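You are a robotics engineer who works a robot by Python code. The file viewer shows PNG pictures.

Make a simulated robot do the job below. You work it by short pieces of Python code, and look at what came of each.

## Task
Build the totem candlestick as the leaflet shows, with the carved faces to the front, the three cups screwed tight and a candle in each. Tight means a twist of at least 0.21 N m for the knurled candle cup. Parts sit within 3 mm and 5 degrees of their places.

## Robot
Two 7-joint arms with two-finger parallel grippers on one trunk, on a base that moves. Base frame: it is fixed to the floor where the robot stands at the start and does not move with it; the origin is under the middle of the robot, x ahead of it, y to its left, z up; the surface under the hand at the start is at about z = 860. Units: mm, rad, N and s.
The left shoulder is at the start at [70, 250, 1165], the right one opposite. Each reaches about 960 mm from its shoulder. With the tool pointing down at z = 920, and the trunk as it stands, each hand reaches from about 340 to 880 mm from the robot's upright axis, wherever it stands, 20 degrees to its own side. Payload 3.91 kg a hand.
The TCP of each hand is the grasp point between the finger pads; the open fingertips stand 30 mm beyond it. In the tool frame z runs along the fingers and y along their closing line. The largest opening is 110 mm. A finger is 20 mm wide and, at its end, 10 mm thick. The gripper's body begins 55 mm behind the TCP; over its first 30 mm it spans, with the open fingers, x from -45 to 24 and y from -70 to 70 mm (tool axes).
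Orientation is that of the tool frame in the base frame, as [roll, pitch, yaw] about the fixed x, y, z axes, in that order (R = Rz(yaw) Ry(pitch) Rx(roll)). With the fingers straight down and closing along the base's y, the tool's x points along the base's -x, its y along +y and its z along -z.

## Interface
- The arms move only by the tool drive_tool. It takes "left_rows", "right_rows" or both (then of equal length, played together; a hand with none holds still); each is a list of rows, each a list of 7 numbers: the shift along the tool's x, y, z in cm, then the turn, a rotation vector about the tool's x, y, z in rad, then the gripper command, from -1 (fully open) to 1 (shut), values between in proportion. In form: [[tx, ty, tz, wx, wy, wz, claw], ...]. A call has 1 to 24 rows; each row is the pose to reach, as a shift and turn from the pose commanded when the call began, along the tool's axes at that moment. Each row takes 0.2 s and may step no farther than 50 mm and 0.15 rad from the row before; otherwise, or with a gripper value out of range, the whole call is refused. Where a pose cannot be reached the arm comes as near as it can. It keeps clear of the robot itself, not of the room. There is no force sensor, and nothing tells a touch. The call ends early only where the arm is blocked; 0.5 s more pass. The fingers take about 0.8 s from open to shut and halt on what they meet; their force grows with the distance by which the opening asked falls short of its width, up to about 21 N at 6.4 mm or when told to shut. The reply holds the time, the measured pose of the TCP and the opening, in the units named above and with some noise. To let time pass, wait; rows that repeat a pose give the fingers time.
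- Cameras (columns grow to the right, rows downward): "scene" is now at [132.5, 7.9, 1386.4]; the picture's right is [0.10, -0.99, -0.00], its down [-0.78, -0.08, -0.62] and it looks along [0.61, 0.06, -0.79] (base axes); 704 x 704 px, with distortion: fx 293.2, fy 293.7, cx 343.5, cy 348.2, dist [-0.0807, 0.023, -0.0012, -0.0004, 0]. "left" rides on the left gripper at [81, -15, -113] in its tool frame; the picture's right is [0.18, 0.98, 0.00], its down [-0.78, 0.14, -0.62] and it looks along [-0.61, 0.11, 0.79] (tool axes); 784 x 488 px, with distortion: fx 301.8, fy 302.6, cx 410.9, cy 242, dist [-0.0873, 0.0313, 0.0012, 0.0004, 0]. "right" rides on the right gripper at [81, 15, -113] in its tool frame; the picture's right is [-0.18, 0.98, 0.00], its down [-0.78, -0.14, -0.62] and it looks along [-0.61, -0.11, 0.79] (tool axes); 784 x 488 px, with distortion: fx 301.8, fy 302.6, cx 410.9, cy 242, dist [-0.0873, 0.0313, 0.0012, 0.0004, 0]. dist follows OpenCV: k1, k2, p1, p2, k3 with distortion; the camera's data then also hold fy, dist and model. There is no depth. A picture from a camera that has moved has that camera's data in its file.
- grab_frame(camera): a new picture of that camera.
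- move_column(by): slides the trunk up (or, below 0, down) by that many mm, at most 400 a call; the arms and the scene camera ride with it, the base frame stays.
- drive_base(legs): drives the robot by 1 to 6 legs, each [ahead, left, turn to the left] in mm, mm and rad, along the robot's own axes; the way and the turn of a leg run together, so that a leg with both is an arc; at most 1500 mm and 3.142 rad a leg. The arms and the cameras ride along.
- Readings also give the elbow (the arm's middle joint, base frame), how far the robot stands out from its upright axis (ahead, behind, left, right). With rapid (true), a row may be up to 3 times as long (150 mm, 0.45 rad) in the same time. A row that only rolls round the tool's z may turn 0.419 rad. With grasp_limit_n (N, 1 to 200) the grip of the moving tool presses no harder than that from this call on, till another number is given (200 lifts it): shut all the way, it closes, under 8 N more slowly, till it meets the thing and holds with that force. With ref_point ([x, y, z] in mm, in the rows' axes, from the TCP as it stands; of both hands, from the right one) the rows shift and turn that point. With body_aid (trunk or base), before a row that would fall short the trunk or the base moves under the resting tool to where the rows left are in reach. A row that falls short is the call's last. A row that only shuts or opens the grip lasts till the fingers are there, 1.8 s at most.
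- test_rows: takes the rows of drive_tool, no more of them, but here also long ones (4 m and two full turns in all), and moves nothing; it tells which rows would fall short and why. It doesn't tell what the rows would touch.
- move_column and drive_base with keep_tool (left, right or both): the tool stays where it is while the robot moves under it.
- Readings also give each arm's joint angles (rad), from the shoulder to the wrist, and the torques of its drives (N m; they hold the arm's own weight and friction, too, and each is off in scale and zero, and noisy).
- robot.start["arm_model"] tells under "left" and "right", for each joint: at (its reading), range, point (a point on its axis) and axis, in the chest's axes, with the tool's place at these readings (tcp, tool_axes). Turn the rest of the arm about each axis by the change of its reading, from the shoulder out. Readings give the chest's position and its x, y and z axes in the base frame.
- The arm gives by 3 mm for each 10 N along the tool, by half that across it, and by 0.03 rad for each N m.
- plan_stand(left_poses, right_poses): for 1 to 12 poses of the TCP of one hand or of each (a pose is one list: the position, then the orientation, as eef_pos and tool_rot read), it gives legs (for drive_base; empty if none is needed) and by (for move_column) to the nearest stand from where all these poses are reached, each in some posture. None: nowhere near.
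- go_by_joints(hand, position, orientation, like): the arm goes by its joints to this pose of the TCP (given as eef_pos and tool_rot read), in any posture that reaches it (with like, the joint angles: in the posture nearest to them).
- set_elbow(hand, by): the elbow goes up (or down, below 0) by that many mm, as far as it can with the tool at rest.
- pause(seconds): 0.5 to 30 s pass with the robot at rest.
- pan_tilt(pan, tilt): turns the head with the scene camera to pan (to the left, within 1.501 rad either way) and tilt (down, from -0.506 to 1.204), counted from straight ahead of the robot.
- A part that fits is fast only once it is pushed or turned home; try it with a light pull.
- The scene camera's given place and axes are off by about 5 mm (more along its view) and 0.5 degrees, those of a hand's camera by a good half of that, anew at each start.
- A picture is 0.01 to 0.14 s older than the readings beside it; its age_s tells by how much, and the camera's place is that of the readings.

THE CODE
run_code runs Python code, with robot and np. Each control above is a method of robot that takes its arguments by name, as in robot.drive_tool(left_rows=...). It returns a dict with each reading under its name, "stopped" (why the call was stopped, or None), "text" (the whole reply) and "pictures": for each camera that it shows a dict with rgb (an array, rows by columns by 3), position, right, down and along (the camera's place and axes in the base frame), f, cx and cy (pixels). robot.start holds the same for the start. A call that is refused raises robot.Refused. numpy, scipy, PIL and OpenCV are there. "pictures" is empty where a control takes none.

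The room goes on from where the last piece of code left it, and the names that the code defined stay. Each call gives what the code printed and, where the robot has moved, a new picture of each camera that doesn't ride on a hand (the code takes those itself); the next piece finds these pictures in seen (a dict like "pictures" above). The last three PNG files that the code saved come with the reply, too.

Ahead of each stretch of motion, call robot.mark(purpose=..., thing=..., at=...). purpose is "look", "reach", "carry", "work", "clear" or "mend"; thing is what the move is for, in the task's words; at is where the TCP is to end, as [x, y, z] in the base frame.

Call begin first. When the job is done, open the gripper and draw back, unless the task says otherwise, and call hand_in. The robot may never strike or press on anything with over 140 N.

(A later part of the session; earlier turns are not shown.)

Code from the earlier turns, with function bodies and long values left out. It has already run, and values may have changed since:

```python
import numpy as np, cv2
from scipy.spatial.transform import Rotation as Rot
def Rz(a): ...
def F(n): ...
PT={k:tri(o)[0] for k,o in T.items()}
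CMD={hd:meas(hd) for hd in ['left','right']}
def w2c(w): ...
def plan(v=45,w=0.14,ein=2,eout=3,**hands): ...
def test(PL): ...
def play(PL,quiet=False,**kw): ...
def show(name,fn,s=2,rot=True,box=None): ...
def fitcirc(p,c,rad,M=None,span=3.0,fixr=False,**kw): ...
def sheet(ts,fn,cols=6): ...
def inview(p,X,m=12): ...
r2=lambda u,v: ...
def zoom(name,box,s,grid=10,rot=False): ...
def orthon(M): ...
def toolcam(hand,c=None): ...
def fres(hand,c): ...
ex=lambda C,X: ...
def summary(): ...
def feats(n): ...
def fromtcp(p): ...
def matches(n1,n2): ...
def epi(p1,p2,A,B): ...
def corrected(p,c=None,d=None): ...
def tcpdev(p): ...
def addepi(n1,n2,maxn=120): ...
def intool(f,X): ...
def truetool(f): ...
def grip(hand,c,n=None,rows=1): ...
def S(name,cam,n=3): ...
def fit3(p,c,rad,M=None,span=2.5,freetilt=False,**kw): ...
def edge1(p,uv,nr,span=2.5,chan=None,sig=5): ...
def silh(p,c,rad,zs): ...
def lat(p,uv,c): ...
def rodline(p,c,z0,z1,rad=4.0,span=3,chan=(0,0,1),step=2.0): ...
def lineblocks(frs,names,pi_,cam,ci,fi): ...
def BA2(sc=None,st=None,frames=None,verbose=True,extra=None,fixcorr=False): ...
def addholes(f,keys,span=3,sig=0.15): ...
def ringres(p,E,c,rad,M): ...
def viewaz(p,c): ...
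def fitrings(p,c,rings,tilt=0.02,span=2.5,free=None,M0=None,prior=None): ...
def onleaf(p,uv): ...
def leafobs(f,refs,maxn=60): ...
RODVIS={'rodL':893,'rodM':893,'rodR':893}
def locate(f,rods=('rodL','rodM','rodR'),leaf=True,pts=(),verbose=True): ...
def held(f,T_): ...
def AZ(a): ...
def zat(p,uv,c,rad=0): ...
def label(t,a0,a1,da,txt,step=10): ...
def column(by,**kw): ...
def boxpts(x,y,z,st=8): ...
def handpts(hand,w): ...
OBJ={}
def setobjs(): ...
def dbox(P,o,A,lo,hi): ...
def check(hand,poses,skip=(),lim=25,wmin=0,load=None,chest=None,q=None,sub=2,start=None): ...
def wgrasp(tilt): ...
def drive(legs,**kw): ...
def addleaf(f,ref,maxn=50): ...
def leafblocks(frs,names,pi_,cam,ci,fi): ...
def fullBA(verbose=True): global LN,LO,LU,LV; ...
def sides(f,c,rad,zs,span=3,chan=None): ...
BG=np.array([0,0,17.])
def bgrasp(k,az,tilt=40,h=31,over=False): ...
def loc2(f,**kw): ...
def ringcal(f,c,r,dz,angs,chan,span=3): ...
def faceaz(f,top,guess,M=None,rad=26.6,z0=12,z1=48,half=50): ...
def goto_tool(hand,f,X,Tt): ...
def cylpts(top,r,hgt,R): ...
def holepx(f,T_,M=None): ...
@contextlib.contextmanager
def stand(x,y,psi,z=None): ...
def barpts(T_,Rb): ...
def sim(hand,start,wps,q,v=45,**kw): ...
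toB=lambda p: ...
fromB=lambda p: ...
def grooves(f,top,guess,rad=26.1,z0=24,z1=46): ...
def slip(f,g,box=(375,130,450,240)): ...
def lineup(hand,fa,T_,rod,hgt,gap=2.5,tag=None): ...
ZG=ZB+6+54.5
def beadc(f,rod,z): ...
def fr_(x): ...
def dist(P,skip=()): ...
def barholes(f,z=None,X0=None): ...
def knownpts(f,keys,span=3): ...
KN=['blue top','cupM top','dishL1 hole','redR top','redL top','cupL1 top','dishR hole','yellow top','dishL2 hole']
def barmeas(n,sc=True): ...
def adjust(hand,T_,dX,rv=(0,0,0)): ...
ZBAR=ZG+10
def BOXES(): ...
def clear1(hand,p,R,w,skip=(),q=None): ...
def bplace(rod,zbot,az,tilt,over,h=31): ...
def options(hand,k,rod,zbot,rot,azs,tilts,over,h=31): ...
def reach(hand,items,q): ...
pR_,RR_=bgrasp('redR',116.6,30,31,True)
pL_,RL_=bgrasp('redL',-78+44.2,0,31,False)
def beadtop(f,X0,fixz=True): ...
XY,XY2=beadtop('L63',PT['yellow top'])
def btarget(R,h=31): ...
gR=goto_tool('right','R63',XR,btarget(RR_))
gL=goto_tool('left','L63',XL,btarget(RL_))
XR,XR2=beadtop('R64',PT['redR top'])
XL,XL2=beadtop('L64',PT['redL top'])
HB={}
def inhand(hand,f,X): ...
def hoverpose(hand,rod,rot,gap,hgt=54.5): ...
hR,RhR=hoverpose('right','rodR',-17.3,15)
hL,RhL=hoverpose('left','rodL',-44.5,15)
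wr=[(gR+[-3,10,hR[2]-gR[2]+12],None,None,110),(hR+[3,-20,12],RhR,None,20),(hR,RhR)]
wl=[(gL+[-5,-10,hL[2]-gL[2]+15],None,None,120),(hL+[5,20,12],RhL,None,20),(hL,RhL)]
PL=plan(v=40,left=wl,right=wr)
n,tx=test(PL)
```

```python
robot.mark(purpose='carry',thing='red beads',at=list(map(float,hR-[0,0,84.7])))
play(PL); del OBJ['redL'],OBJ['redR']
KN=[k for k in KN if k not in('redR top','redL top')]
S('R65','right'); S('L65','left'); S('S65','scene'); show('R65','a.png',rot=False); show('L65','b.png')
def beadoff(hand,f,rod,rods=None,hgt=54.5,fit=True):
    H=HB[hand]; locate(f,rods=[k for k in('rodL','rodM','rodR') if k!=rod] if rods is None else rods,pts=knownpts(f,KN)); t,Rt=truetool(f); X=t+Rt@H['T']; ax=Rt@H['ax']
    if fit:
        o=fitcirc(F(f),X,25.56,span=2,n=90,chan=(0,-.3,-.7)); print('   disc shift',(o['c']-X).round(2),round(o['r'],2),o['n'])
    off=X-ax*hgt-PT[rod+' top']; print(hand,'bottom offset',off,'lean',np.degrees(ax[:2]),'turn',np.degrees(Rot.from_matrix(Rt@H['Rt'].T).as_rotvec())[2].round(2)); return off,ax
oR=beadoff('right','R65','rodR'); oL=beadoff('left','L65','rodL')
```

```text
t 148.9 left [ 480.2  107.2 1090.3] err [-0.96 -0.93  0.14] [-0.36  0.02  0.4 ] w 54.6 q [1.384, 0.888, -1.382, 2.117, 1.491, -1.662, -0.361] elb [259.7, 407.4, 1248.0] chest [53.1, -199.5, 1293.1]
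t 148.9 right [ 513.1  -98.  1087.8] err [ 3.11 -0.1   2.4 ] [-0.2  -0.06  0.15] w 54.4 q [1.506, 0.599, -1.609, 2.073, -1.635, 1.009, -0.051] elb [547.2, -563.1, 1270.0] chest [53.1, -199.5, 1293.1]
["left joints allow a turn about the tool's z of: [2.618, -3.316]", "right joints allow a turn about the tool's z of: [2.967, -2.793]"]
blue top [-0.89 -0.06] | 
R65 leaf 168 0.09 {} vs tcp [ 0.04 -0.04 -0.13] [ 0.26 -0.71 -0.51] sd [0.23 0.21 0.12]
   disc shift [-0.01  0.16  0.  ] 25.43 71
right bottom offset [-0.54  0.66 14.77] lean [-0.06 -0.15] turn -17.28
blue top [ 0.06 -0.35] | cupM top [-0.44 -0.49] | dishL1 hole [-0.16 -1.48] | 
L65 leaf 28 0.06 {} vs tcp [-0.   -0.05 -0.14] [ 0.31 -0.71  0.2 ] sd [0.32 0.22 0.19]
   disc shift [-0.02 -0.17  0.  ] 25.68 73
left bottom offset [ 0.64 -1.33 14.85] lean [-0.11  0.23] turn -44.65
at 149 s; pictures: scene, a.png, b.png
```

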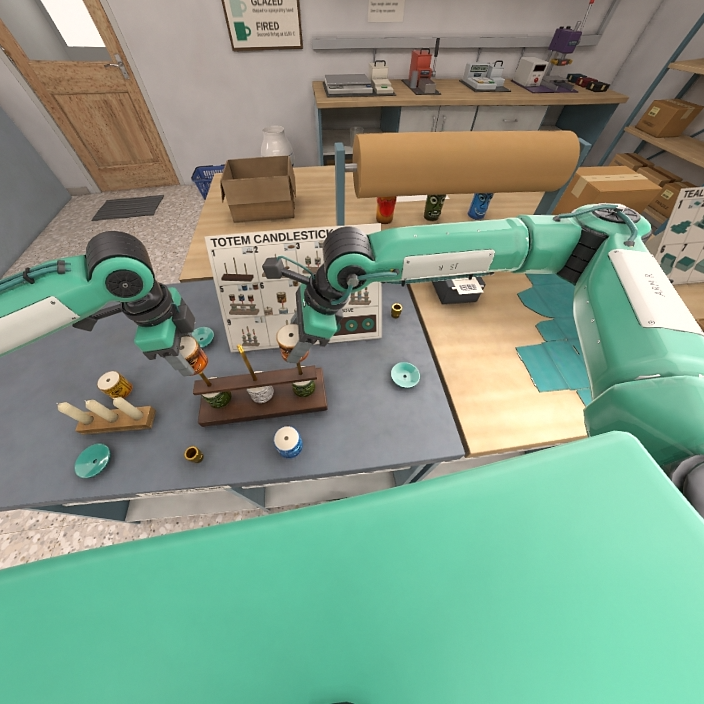

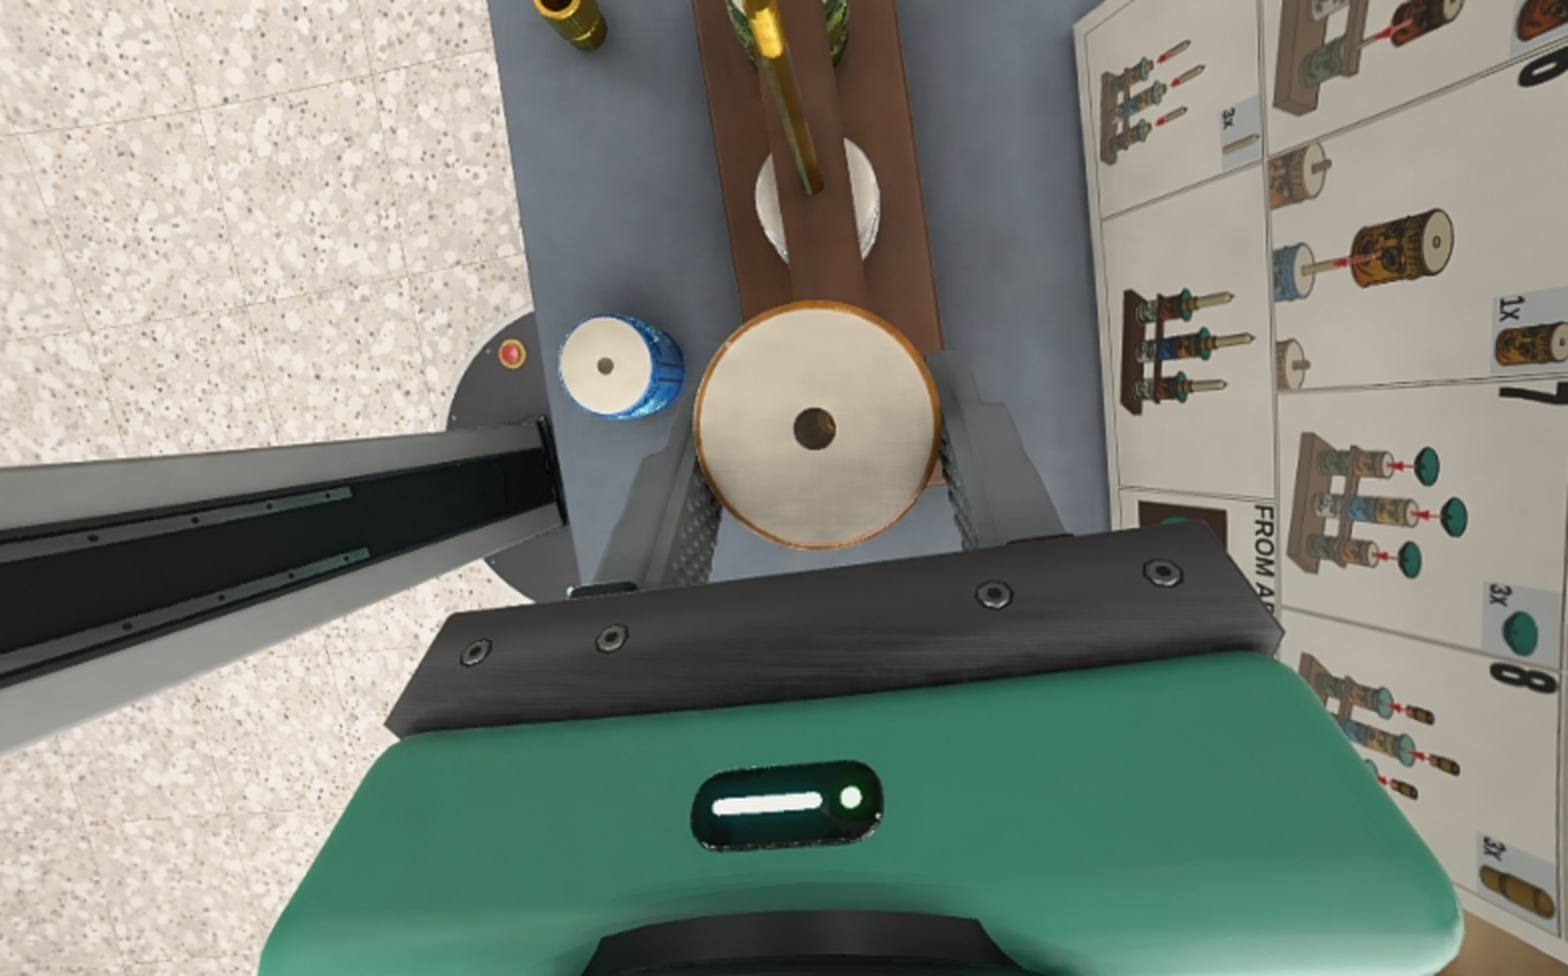

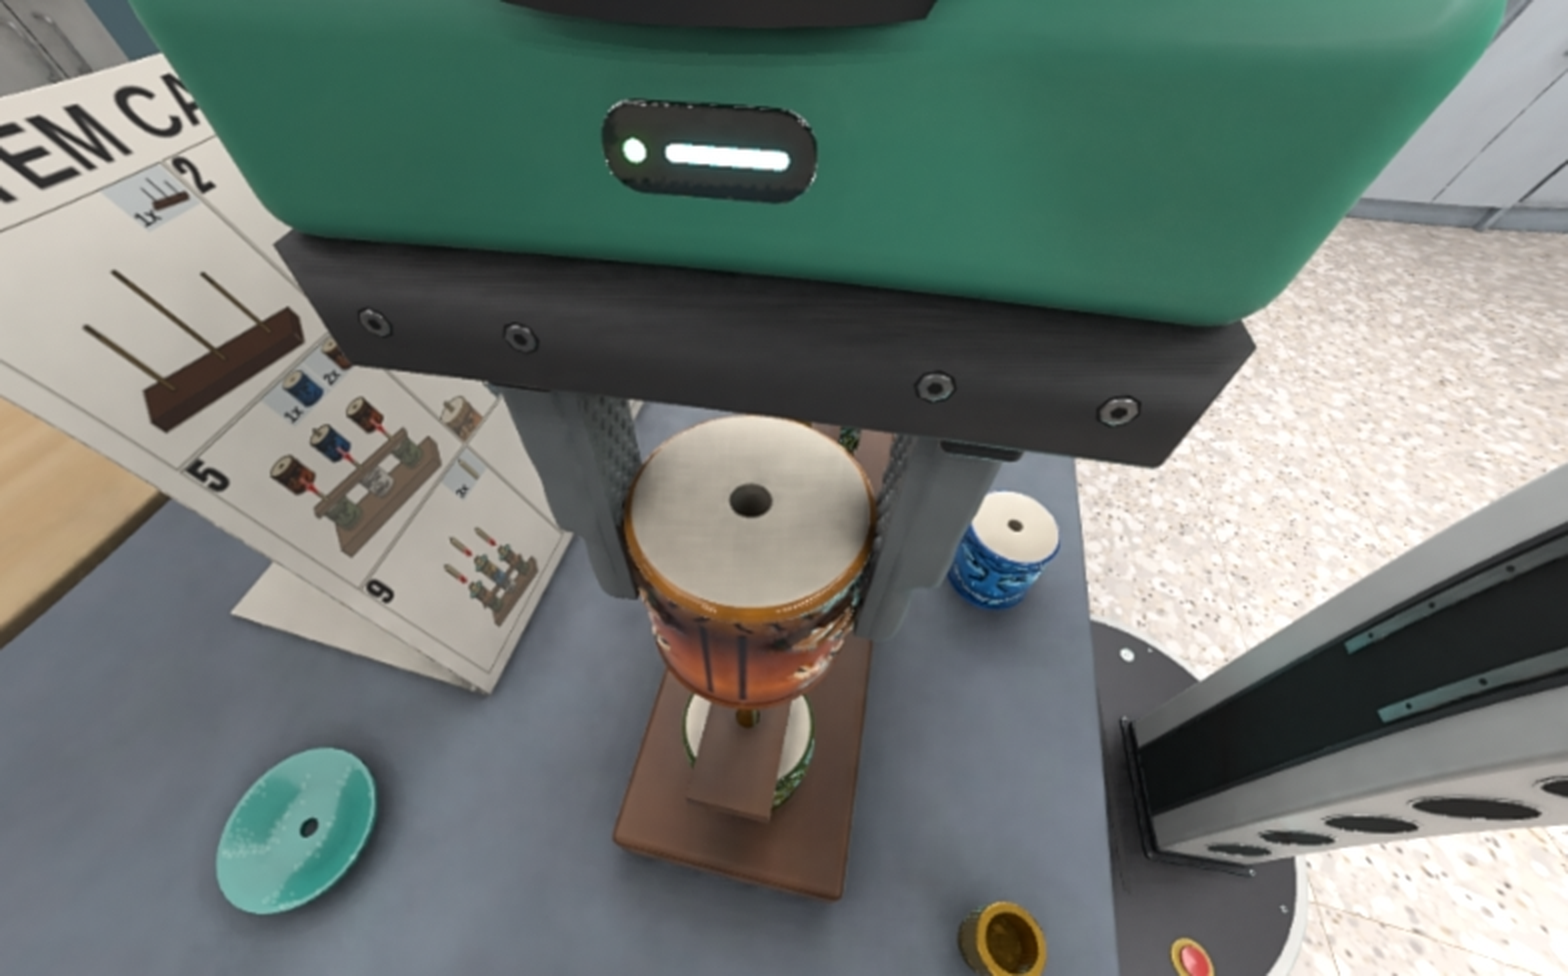

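```python
def shift(v=9,**d):
    PL=plan(v=v,ein=1,eout=1,**{hd:[(CMD[hd][0]+np.array(x,float),CMD[hd][1])] for hd,x in d.items()}); return play(PL)
shift(right=-oR[0]*[0.9,0.9,1]+[0,-0.1,3],left=-oL[0]*[0.9,0.9,1]+[0,0.1,3])
S('R66','right'); S('L66','left'); S('S66','scene')
oR=beadoff('right','R66','rodR'); oL=beadoff('left','L66','rodL')
locate('S66',pts=knownpts('S66',KN))
show('S66','a.png',s=6,rot=False,box=(160,310,340,430))
```

```text
t 150.0 right [ 513.2  -98.3 1076.6] err [2.72 0.29 2.97] [-0.2  -0.06  0.15] w 54.4 q [1.487, 0.599, -1.621, 2.066, -1.656, 0.998, -0.056] elb [548.2, -561.3, 1267.7] chest [53.1, -199.7, 1293.1]
t 150.0 left [ 478.1  108.9 1078.5] err [-2.49 -0.52  0.19] [-0.36  0.02  0.4 ] w 54.6 q [1.365, 0.894, -1.393, 2.117, 1.468, -1.644, -0.367] elb [256.5, 402.9, 1241.8] chest [53.1, -199.7, 1293.1]
["left joints allow a turn about the tool's z of: [2.618, -3.316]", "right joints allow a turn about the tool's z of: [2.967, -2.793]"]
blue top [-1.62 -0.32] | 
R66 leaf 164 0.07 {} vs tcp [ 0.05 -0.09 -0.1 ] [ 1.01 -0.85 -0.73] sd [0.31 0.21 0.14]
   disc shift [-0.01  0.16  0.  ] 25.43 71
right bottom offset [0.48 0.26 3.34] lean [-0.11 -0.16] turn -17.25
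blue top [-0.74 -1.02] | cupM top [-1.64 -1.88] | dishL1 hole [-0.59 -2.36] | 
L66 leaf 24 0.05 {} vs tcp [ 0.01 -0.03 -0.13] [ 1.65 -1.21  0.26] sd [0.29 0.22 0.18]
   disc shift [-0.01 -0.17  0.  ] 25.69 73
left bottom offset [-0.17 -0.1   3.08] lean [-0.09  0.22] turn -44.64
blue top [ 0.14 -0.01] | cupM top [0.08 0.05] | dishL1 hole [-0.11 -0.19] | dishR hole [0.25 0.08] | yellow top [ 0.19 -0.07] | 
S66 leaf 23 0.08 {'rodL': (16, 0.05), 'rodM': (46, -0.12), 'rodR': (11, -0.28)} vs tcp [0. 0. 0.] [-0.06  0.39 -0.03] sd [0.21 0.23 0.23]
at 150 s; pictures: scene, a.png
```

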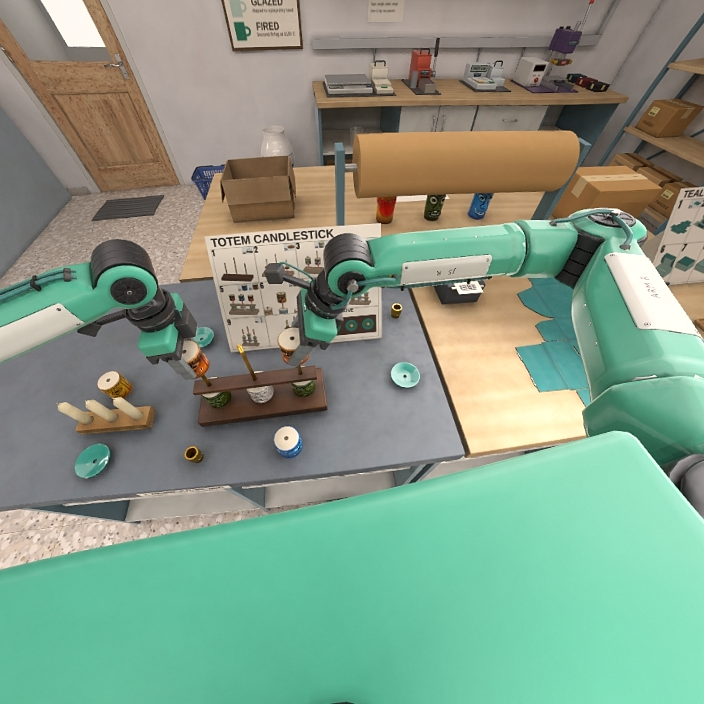

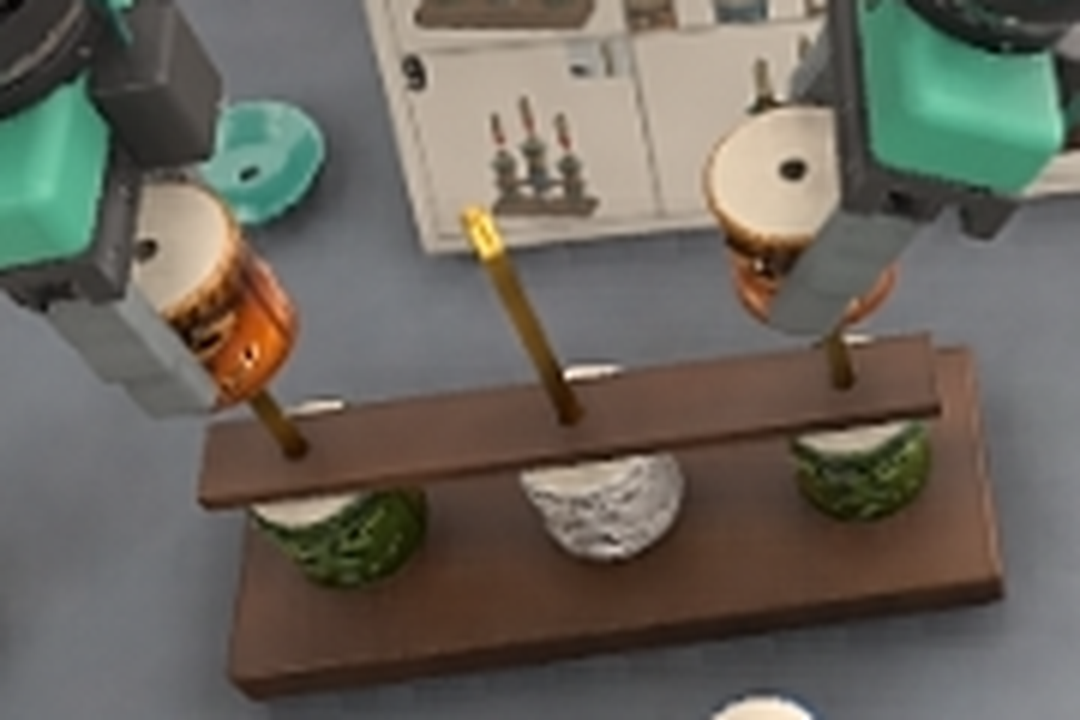

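```python
shift(v=4,right=[-0.3,-0.2,-11],left=[0.1,0.1,-11])
S('R67','right'); S('L67','left')
oR=beadoff('right','R67','rodR'); oL=beadoff('left','L67','rodL')
```

```text
t 151.3 right [ 513.9  -98.4 1066.1] err [3.72 0.39 3.47] [-0.2  -0.06  0.15] w 54.4 q [1.468, 0.599, -1.632, 2.065, -1.677, 0.986, -0.058] elb [545.9, -564.8, 1260.4] chest [53.1, -199.7, 1293.1]
t 151.3 left [ 480.6  108.9 1067.5] err [-0.09 -0.62  0.19] [-0.36  0.02  0.4 ] w 54.6 q [1.346, 0.894, -1.401, 2.114, 1.445, -1.63, -0.372] elb [254.1, 403.2, 1240.2] chest [53.1, -199.7, 1293.1]
["left joints allow a turn about the tool's z of: [2.618, -3.316]", "right joints allow a turn about the tool's z of: [3.142, -2.793]"]
blue top [-0.88 -0.8 ] | 
R67 leaf 171 0.09 {} vs tcp [ 0.05 -0.04 -0.08] [ 0.01 -1.4  -1.18] sd [0.23 0.2  0.12]
   disc shift [-0.01  0.16  0.  ] 25.43 71
right bottom offset [ 0.04 -0.4  -7.6 ] lean [-0.07 -0.16] turn -17.23
blue top [ 0.74 -0.26] | cupM top [ 0.53 -0.75] | dishL1 hole [ 0.81 -1.59] | 
L67 leaf 27 0.05 {} vs tcp [-0.01 -0.04 -0.13] [-0.5  -1.15  0.12] sd [0.28 0.21 0.18]
   disc shift [-0.04 -0.18  0.  ] 25.7 66
left bottom offset [ 0.2  -0.08 -8.03] lean [-0.1   0.23] turn -44.65
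at 151 s; pictures: scene
```

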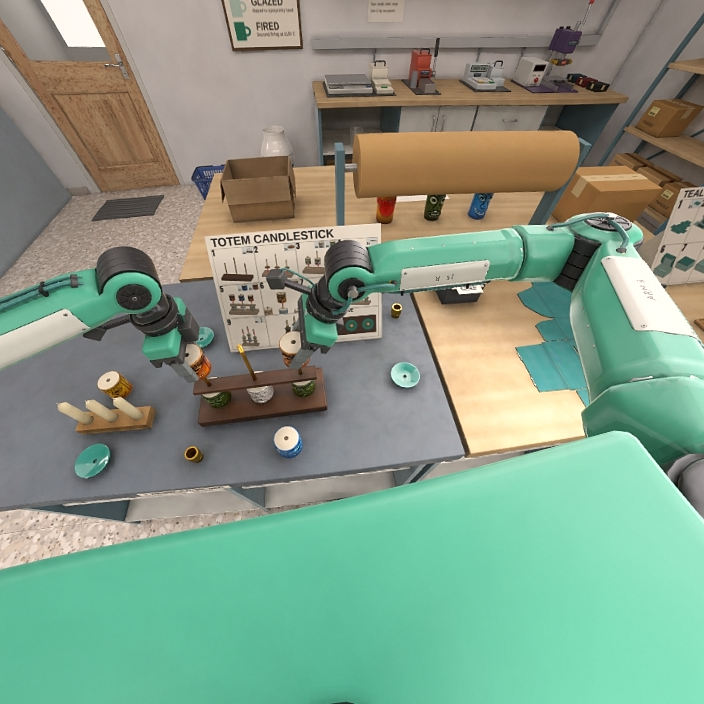

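```python
PL=plan(v=15,ein=1,eout=3,right=[(CMD['right'][0]+[0,0.25,-61.0],None)],left=[(CMD['left'][0]+[-0.15,0.05,-60.6],None)]); play(PL)
S('R68','right'); S('L68','left'); show('R68','a.png',rot=False); show('L68','b.png')
oR=beadoff('right','R68','rodR'); oL=beadoff('left','L68','rodL'); print('seat at',ZBAR-1027.15)
```

```text
t 153.1 right [ 512.7  -99.2 1003.7] err [ 2.52 -0.66  2.07] [-0.14 -0.05  0.15] w 54.4 q [1.384, 0.588, -1.7, 2.023, -1.782, 0.911, -0.073] elb [542.9, -560.1, 1227.5] chest [53.3, -199.9, 1292.2]
t 153.1 left [ 479.3  108.3 1006.4] err [-1.24 -1.27 -0.31] [-0.14 -0.18  0.34] w 54.6 q [1.265, 0.885, -1.473, 2.082, 1.328, -1.539, -0.382] elb [252.9, 401.8, 1214.1] chest [53.3, -199.9, 1292.2]
["left joints allow a turn about the tool's z of: [2.618, -3.491]", "right joints allow a turn about the tool's z of: [3.142, -2.967]"]
blue top [-1.78 -0.02] | 
R68 leaf 108 0.1 {} vs tcp [ 0.07 -0.05 -0.07] [ 1.4  -0.63  0.15] sd [0.22 0.17 0.1 ]
   disc shift [-0.01  0.14  0.  ] 25.44 71
right bottom offset [  0.26  -0.32 -68.66] lean [-0.07 -0.24] turn -17.23
cupM top [-1.88 -1.59] | dishL1 hole [-1.58 -1.5 ] | 
L68 leaf 13 0.05 {} vs tcp [ 0.02 -0.03 -0.03] [ 1.27 -0.56  0.48] sd [0.24 0.18 0.17]
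   disc shift [ 0.01 -0.13  0.  ] 25.64 71
left bottom offset [  0.96   0.23 -68.81] lean [-0.29 -0.01] turn -44.6
seat at -69.65000000000009
at 153 s; pictures: scene, a.png, b.png
```

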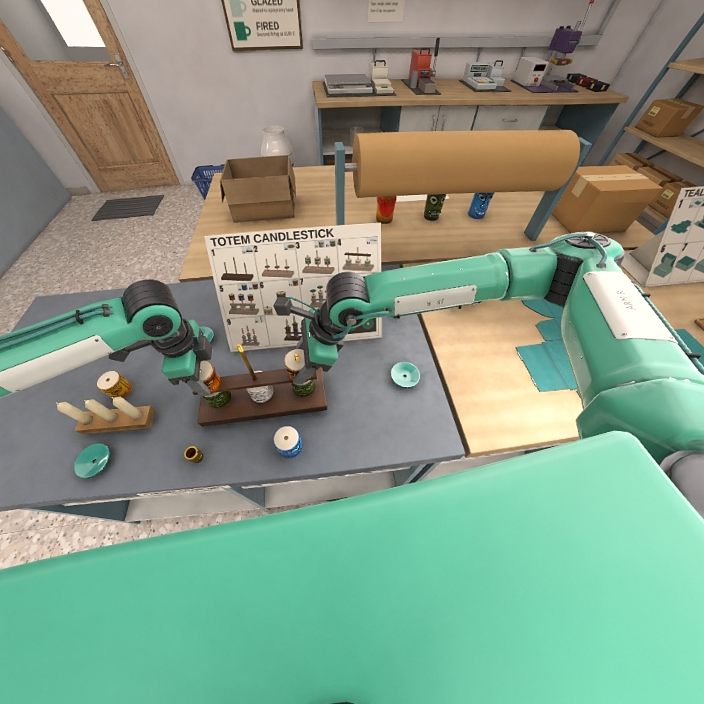

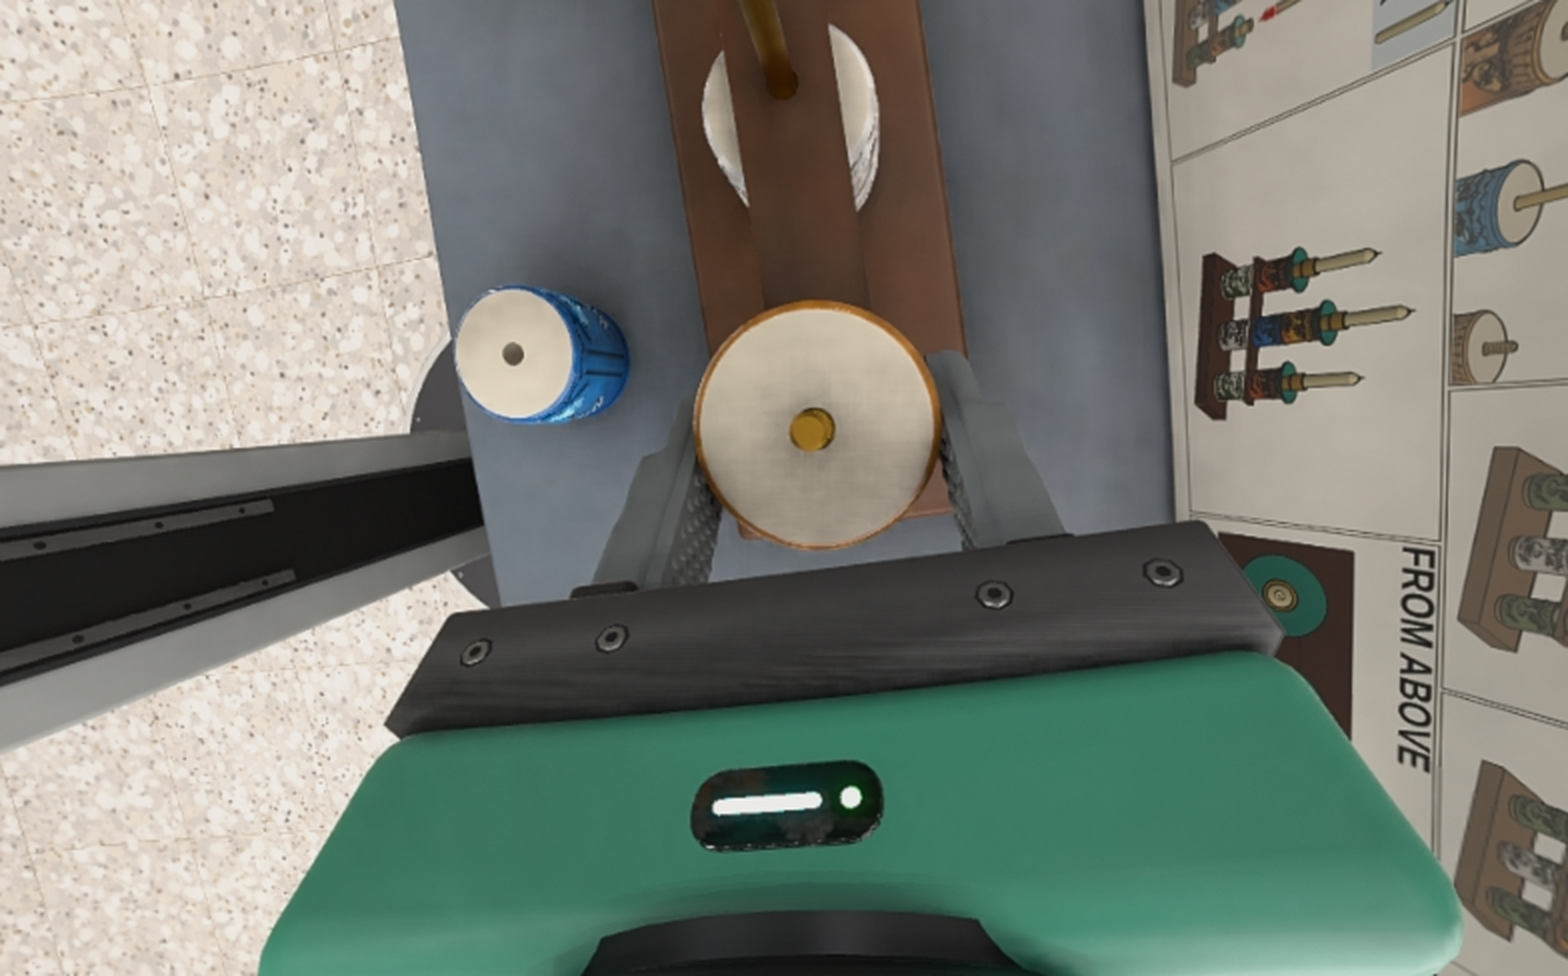

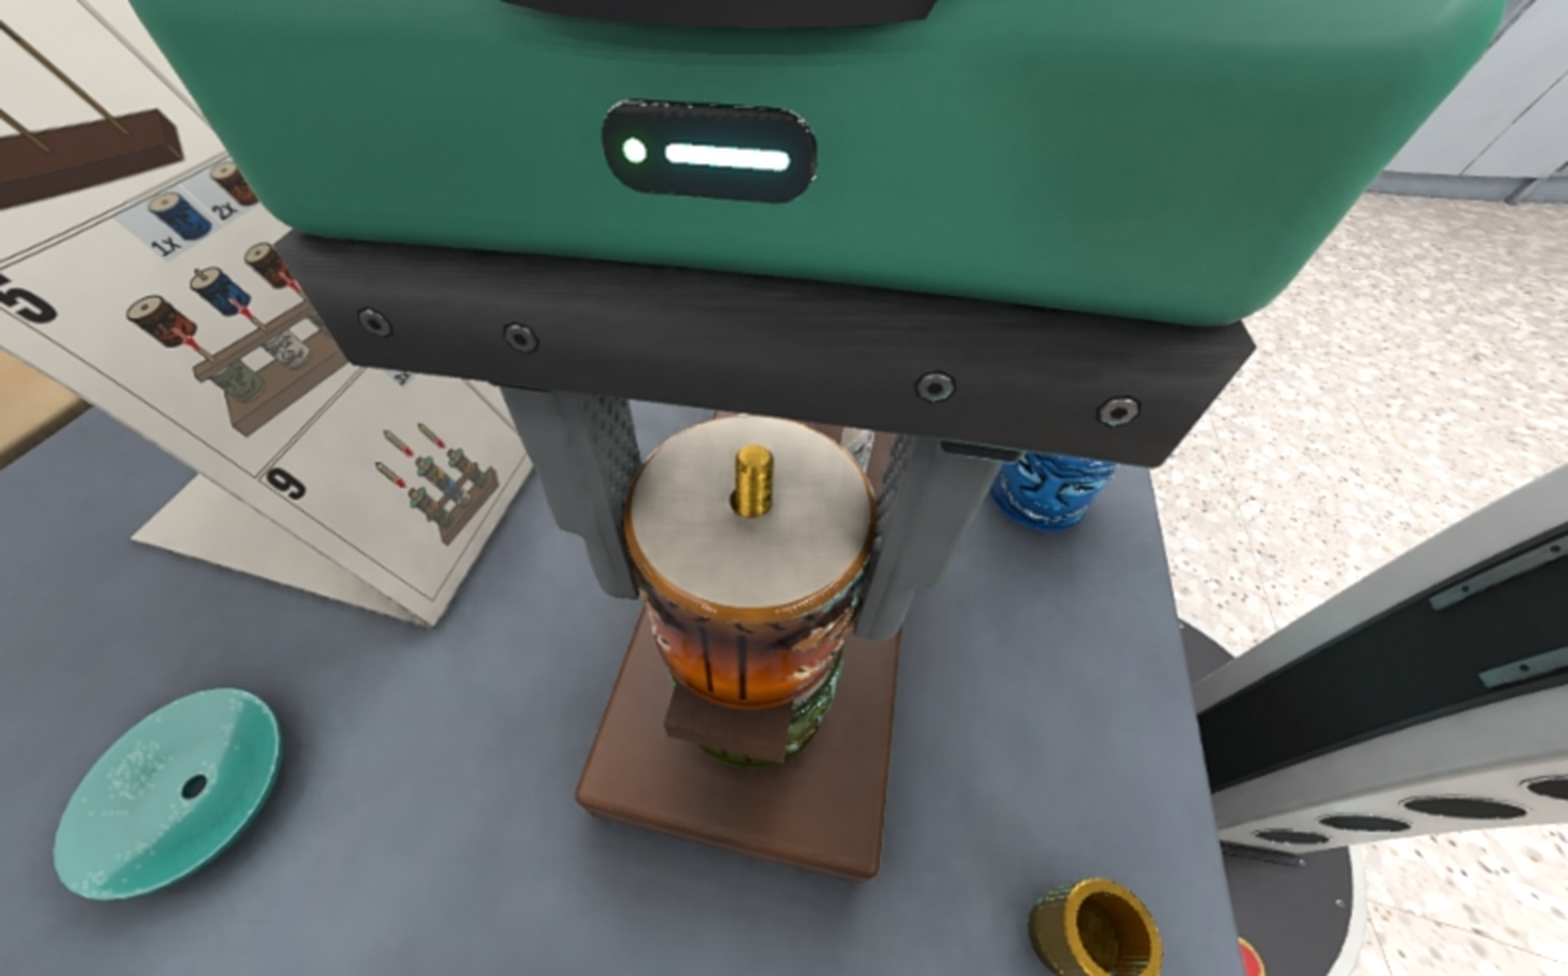

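```python
robot.mark(purpose='clear',thing='red beads',at=list(map(float,CMD['right'][0]-[0,0,1])))
a_=CMD['right'][0]+[-0.15,0.15,-0.9]; b_=CMD['left'][0]+[-0.45,-0.1,-0.8]
play({'right':[(a_,CMD['right'][1],1.0),(a_,CMD['right'][1],w2c(74))],'left':[(b_,CMD['left'][1],1.0),(b_,CMD['left'][1],w2c(74))]})
Z2=ZBAR+54.5
for k in 'LR': OBJ['red2'+k]=(PT['rod'+k+' top'][:2],28.5,ZBAR,Z2); RODVIS['rod'+k]=Z2+3
S('R69','right'); S('L69','left')
locate('L69',rods=(),pts=knownpts('L69',KN)); X,X2=beadtop('L69',np.r_[PT['rodL top'][:2],Z2]); print(X2,grooves('L69',X,99.3))
locate('R69',rods=(),pts=knownpts('R69',KN)); X,X2=beadtop('R69',np.r_[PT['rodR top'][:2],Z2]); print(X2)
pB,RB_=bgrasp('blue',36+73.9,30,34,True); pY,RY=bgrasp('yellow',7,0,31,False)
pr,Rr=CMD['right']; pl,Rl=CMD['left']
wr=[(pr-Rr[:,2]*62,Rr,None,40),(pB-RB_[:,2]*150+[20,0,0],RB_,w2c(78),80),(pB-RB_[:,2]*55,RB_,w2c(78))]
wl=[(pl+[0,4,75],Rl,None,40),(pY+[0,-25,175],RY,w2c(78),110),(pY+[0,0,58],RY,w2c(78))]
PL=plan(v=42,left=wl,right=wr); ql=check('left',PL['left'],lim=45); qr=check('right',PL['right'],lim=40); n,tx=test(PL); print(n,tx)
```

```text
t 153.7 right [ 513.8  -97.9 1003.5] err [3.77 0.49 2.77] [-0.2  -0.06  0.15] w 74.4 q [1.384, 0.585, -1.7, 2.019, -1.782, 0.911, -0.073] elb [543.4, -559.3, 1226.9] chest [53.1, -199.9, 1292.3]
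t 153.7 left [ 479.3  107.7 1006.7] err [-0.79 -1.77  0.79] [-0.27 -0.09  0.34] w 74.4 q [1.265, 0.885, -1.473, 2.086, 1.328, -1.539, -0.38] elb [251.2, 404.3, 1215.4] chest [53.1, -199.9, 1292.3]
["left joints allow a turn about the tool's z of: [2.618, -3.491]", "right joints allow a turn about the tool's z of: [3.142, -2.967]"]
cupM top [-0.82 -0.32] | dishL1 hole [-1.09 -0.63] | 
L69 leaf 13 0.05 {} vs tcp [ 0.06 -0.03 -0.04] [ 0.42 -0.29  0.2 ] sd [0.24 0.23 0.18]
L69 disc [ 481.2   107.16 1012.  ] 25.8 68 0.24 hole [-0.16  0.24  0.  ] 4.67
[ 480.92  107.83 1012.95] (np.float64(99.1), -0.87)
blue top [-0.93 -0.95] | 
R69 leaf 110 0.1 {} vs tcp [ 0.05 -0.02 -0.09] [ 0.43 -1.05 -0.54] sd [0.18 0.16 0.1 ]
R69 disc [ 513.07  -89.6  1012.  ] 25.6 72 0.13 hole [-0.18 -0.1   0.  ] 4.76
[ 513.09  -89.59 1012.22]
left ik err 0.0 q [ 1.19  1.16 -1.42  1.58  1.42 -1.38  0.33] elbow [ 150.  444. 1230.] | finger-red2L 8@1, finger-yellow 24@16, finger-rodL 30@2, finger-bar 32@0, finger-beadL 36@0, body-rodL 41@0
right ik err 0.0 q [ 1.26  0.52 -1.79  2.18 -2.02  0.91  0.02] elbow [ 539. -538. 1179.] | finger-red2R 0@7, finger-rodR 9@6, body-red2R 16@14, finger-blue 22@16, finger-bar 23@0, finger-beadR 25@0, body-bar 35@16, body-rodR 37@0
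17 every row is in reach
at 154 s; pictures: scene
```

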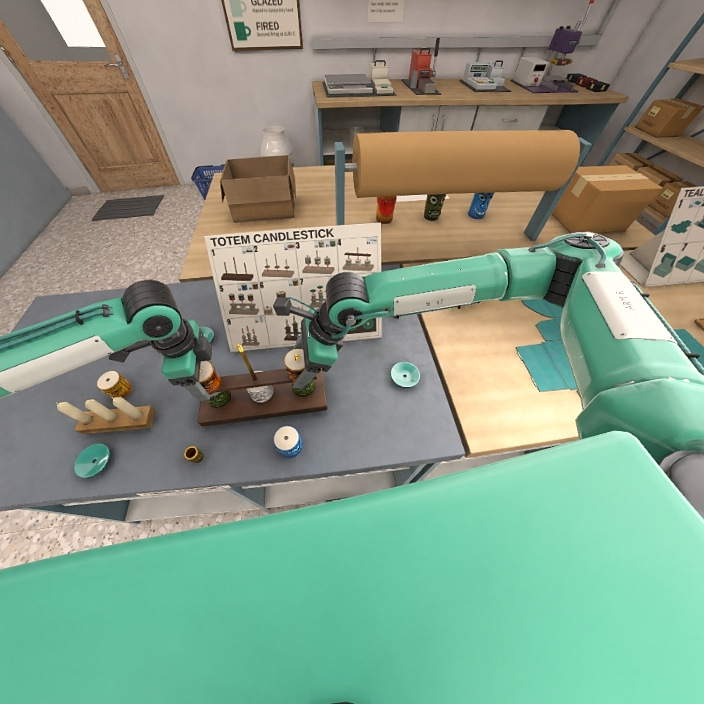

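```python
wr=[(pr+[7,-52,92],Rr,None,45),(pB+[0,-60,200],RB_,w2c(76),70),(pB+[2,-22,52],RB_,w2c(76))]
PL=plan(v=42,left=wl,right=wr); qr=check('right',PL['right'],lim=40,sub=4); n,tx=test(PL); print(n,tx)
e,q=sim('right',PL['right'][-1],[(pB,RB_,w2c(72))],qr[-1],skip=('blue','table'),v=15)
p3,R3=bplace('rodM',ZBAR,36,30,True,34); ld=cylpts(btarget(RB_,34),28,54.5,RB_)
e=(e[0],e[1],w2c(54))
e,q=sim('right',e,[(pB+[-15,0,150],RB_,None,60),(p3+[-70,-35,165],R3,None,60),(p3+[0,0,140],R3)],q,skip=('blue','table'),load=ld,lim=40)
e,q=sim('right',e,[(p3,R3)],q,skip=('blue','bar'),lim=40)
e,q=sim('right',(p3,R3,w2c(72)),[(p3-R3[:,2]*90,R3)],q,skip=('blue','bar'),lim=40)
```

```text
right ik err 0.0 q [ 1.28  0.5  -1.8   2.2  -2.03  0.91  0.06] elbow [ 543. -530. 1184.] | finger-red2R 4@2, finger-blue 19@16, finger-bar 22@0, body-red2R 23@16, finger-beadR 24@0, finger-rodR 28@2, body-rodR 37@0
17 every row is in reach
right ik err 0.0 q [ 1.19  0.43 -1.84  2.08 -2.12  0.86  0.05] elbow [ 537. -506. 1150.] | body-red2R 18@6, body-beadR 18@6, finger-base 18@6
   rows 7 elbow z min 1150
right ik err 0.0 q [ 1.54  0.15 -1.49  2.   -2.09  1.57  1.41] elbow [ 568. -387. 1282.] | body-red2R 18@0, body-beadR 18@0, load-rodM 22@14, body-bar 27@0, finger-base 30@0, finger-red2R 37@0, finger-beadR 38@0
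   rows 16 elbow z min 1157
right ik err 0.0 q [ 1.35  0.16 -1.7   1.95 -2.36  1.42  1.46] elbow [ 559. -391. 1203.] | body-rodM 12@4, finger-red2R 21@5, body-red2R 21@5, finger-rodM 23@4, body-rodR 24@5, finger-beadM 28@5, finger-red2L 31@5, finger-rodR 35@5
   rows 6 elbow z min 1203
right ik err 0.0 q [ 1.45  0.18 -1.6   2.13 -2.22  1.57  1.53] elbow [ 566. -396. 1243.] | finger-red2R 13@1, body-rodM 15@0, finger-red2L 26@0, body-red2R 26@0, body-rodR 29@0, finger-rodR 30@0, finger-rodM 32@0, finger-beadM 34@0
   rows 5 elbow z min 1208
at 154 s; pictures: scene
```

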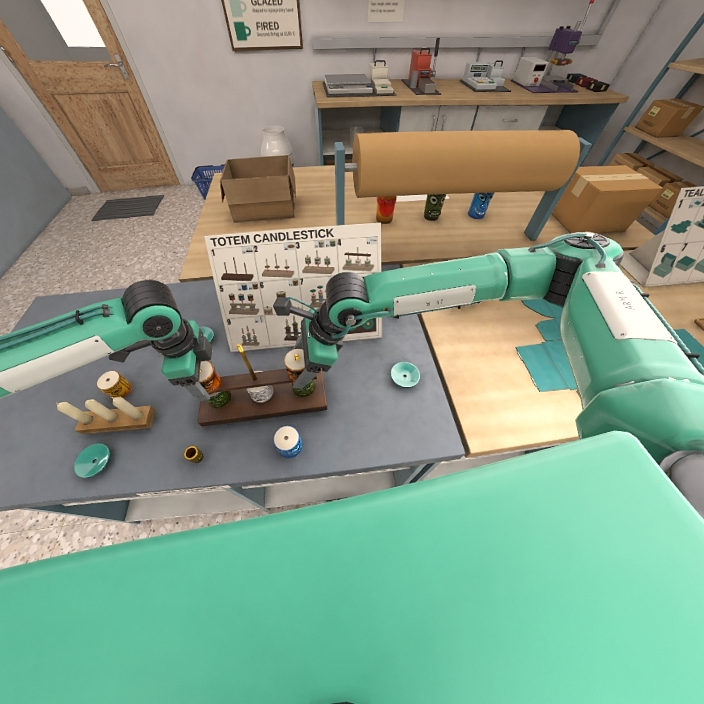

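```python
robot.mark(purpose='reach',thing='blue bead and yellow bead',at=list(map(float,pB)))
play(PL); S('R70','right'); S('L70','left'); S('S70','scene'); show('R70','a.png',rot=False); show('L70','b.png')
XR,XR2=beadtop('R70',PT['blue top']); XL,XL2=beadtop('L70',PT['yellow top']); print(XR2,XL2,PT['blue top'],PT['yellow top'])
print('yellow face',faceaz('L70',XL,190))
locate('S70',pts=knownpts('S70',[k for k in KN if k not in('blue top','yellow top')]))
for k in 'LR': print(k,faceaz('S70',np.r_[PT['rod'+k+' top'][:2],Z2],189.3))
```

```text
t 158.3 left [506.3 388.4 965.9] err [-3.1  -1.81  0.6 ] [-0.11 -0.36  0.14] w 77.4 q [1.196, 1.18, -1.422, 1.609, 1.417, -1.368, 0.344] elb [146.4, 445.3, 1232.1] chest [52.4, -198.2, 1291.5]
t 158.3 right [387.7 -96.6 962. ] err [1.96 0.06 1.98] [-0.27 -0.01 -0.42] w 75.6 q [1.292, 0.506, -1.803, 2.208, -2.032, 0.913, 0.077] elb [543.0, -529.5, 1186.8] chest [52.4, -198.2, 1291.5]
["left joints allow a turn about the tool's z of: [3.316, -2.618]", "right joints allow a turn about the tool's z of: [3.84, -4.363]"]
R70 disc [378.84 -66.52 913.82] 25.57 73 0.14 hole [-0.16  0.08  0.  ] 4.61
L70 disc [508.66 390.91 913.9 ] 25.51 84 0.15 hole [0.08 0.06 0.  ] 4.56
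[378.85 -66.53 913.87] [508.81 390.96 913.59] [380.85 -66.67 913.82] [509.4  390.21 913.9 ]
yellow face (np.float64(187.7), np.float64(0.76))
cupM top [0.05 0.02] | dishL1 hole [-0.1  -0.23] | cupL1 top [ 0.06 -0.02] | dishR hole [0.22 0.15] | dishL2 hole [-0.16 -0.04] | 
S70 leaf 44 0.05 {'rodM': (47, -0.21)} vs tcp [-0.01 -0.    0.01] [-0.08  0.23 -0.05] sd [0.22 0.22 0.22]
L (np.float64(193.2), np.float64(0.5))
R (np.float64(194.0), np.float64(0.39))
at 158 s; pictures: scene, a.png, b.png
```

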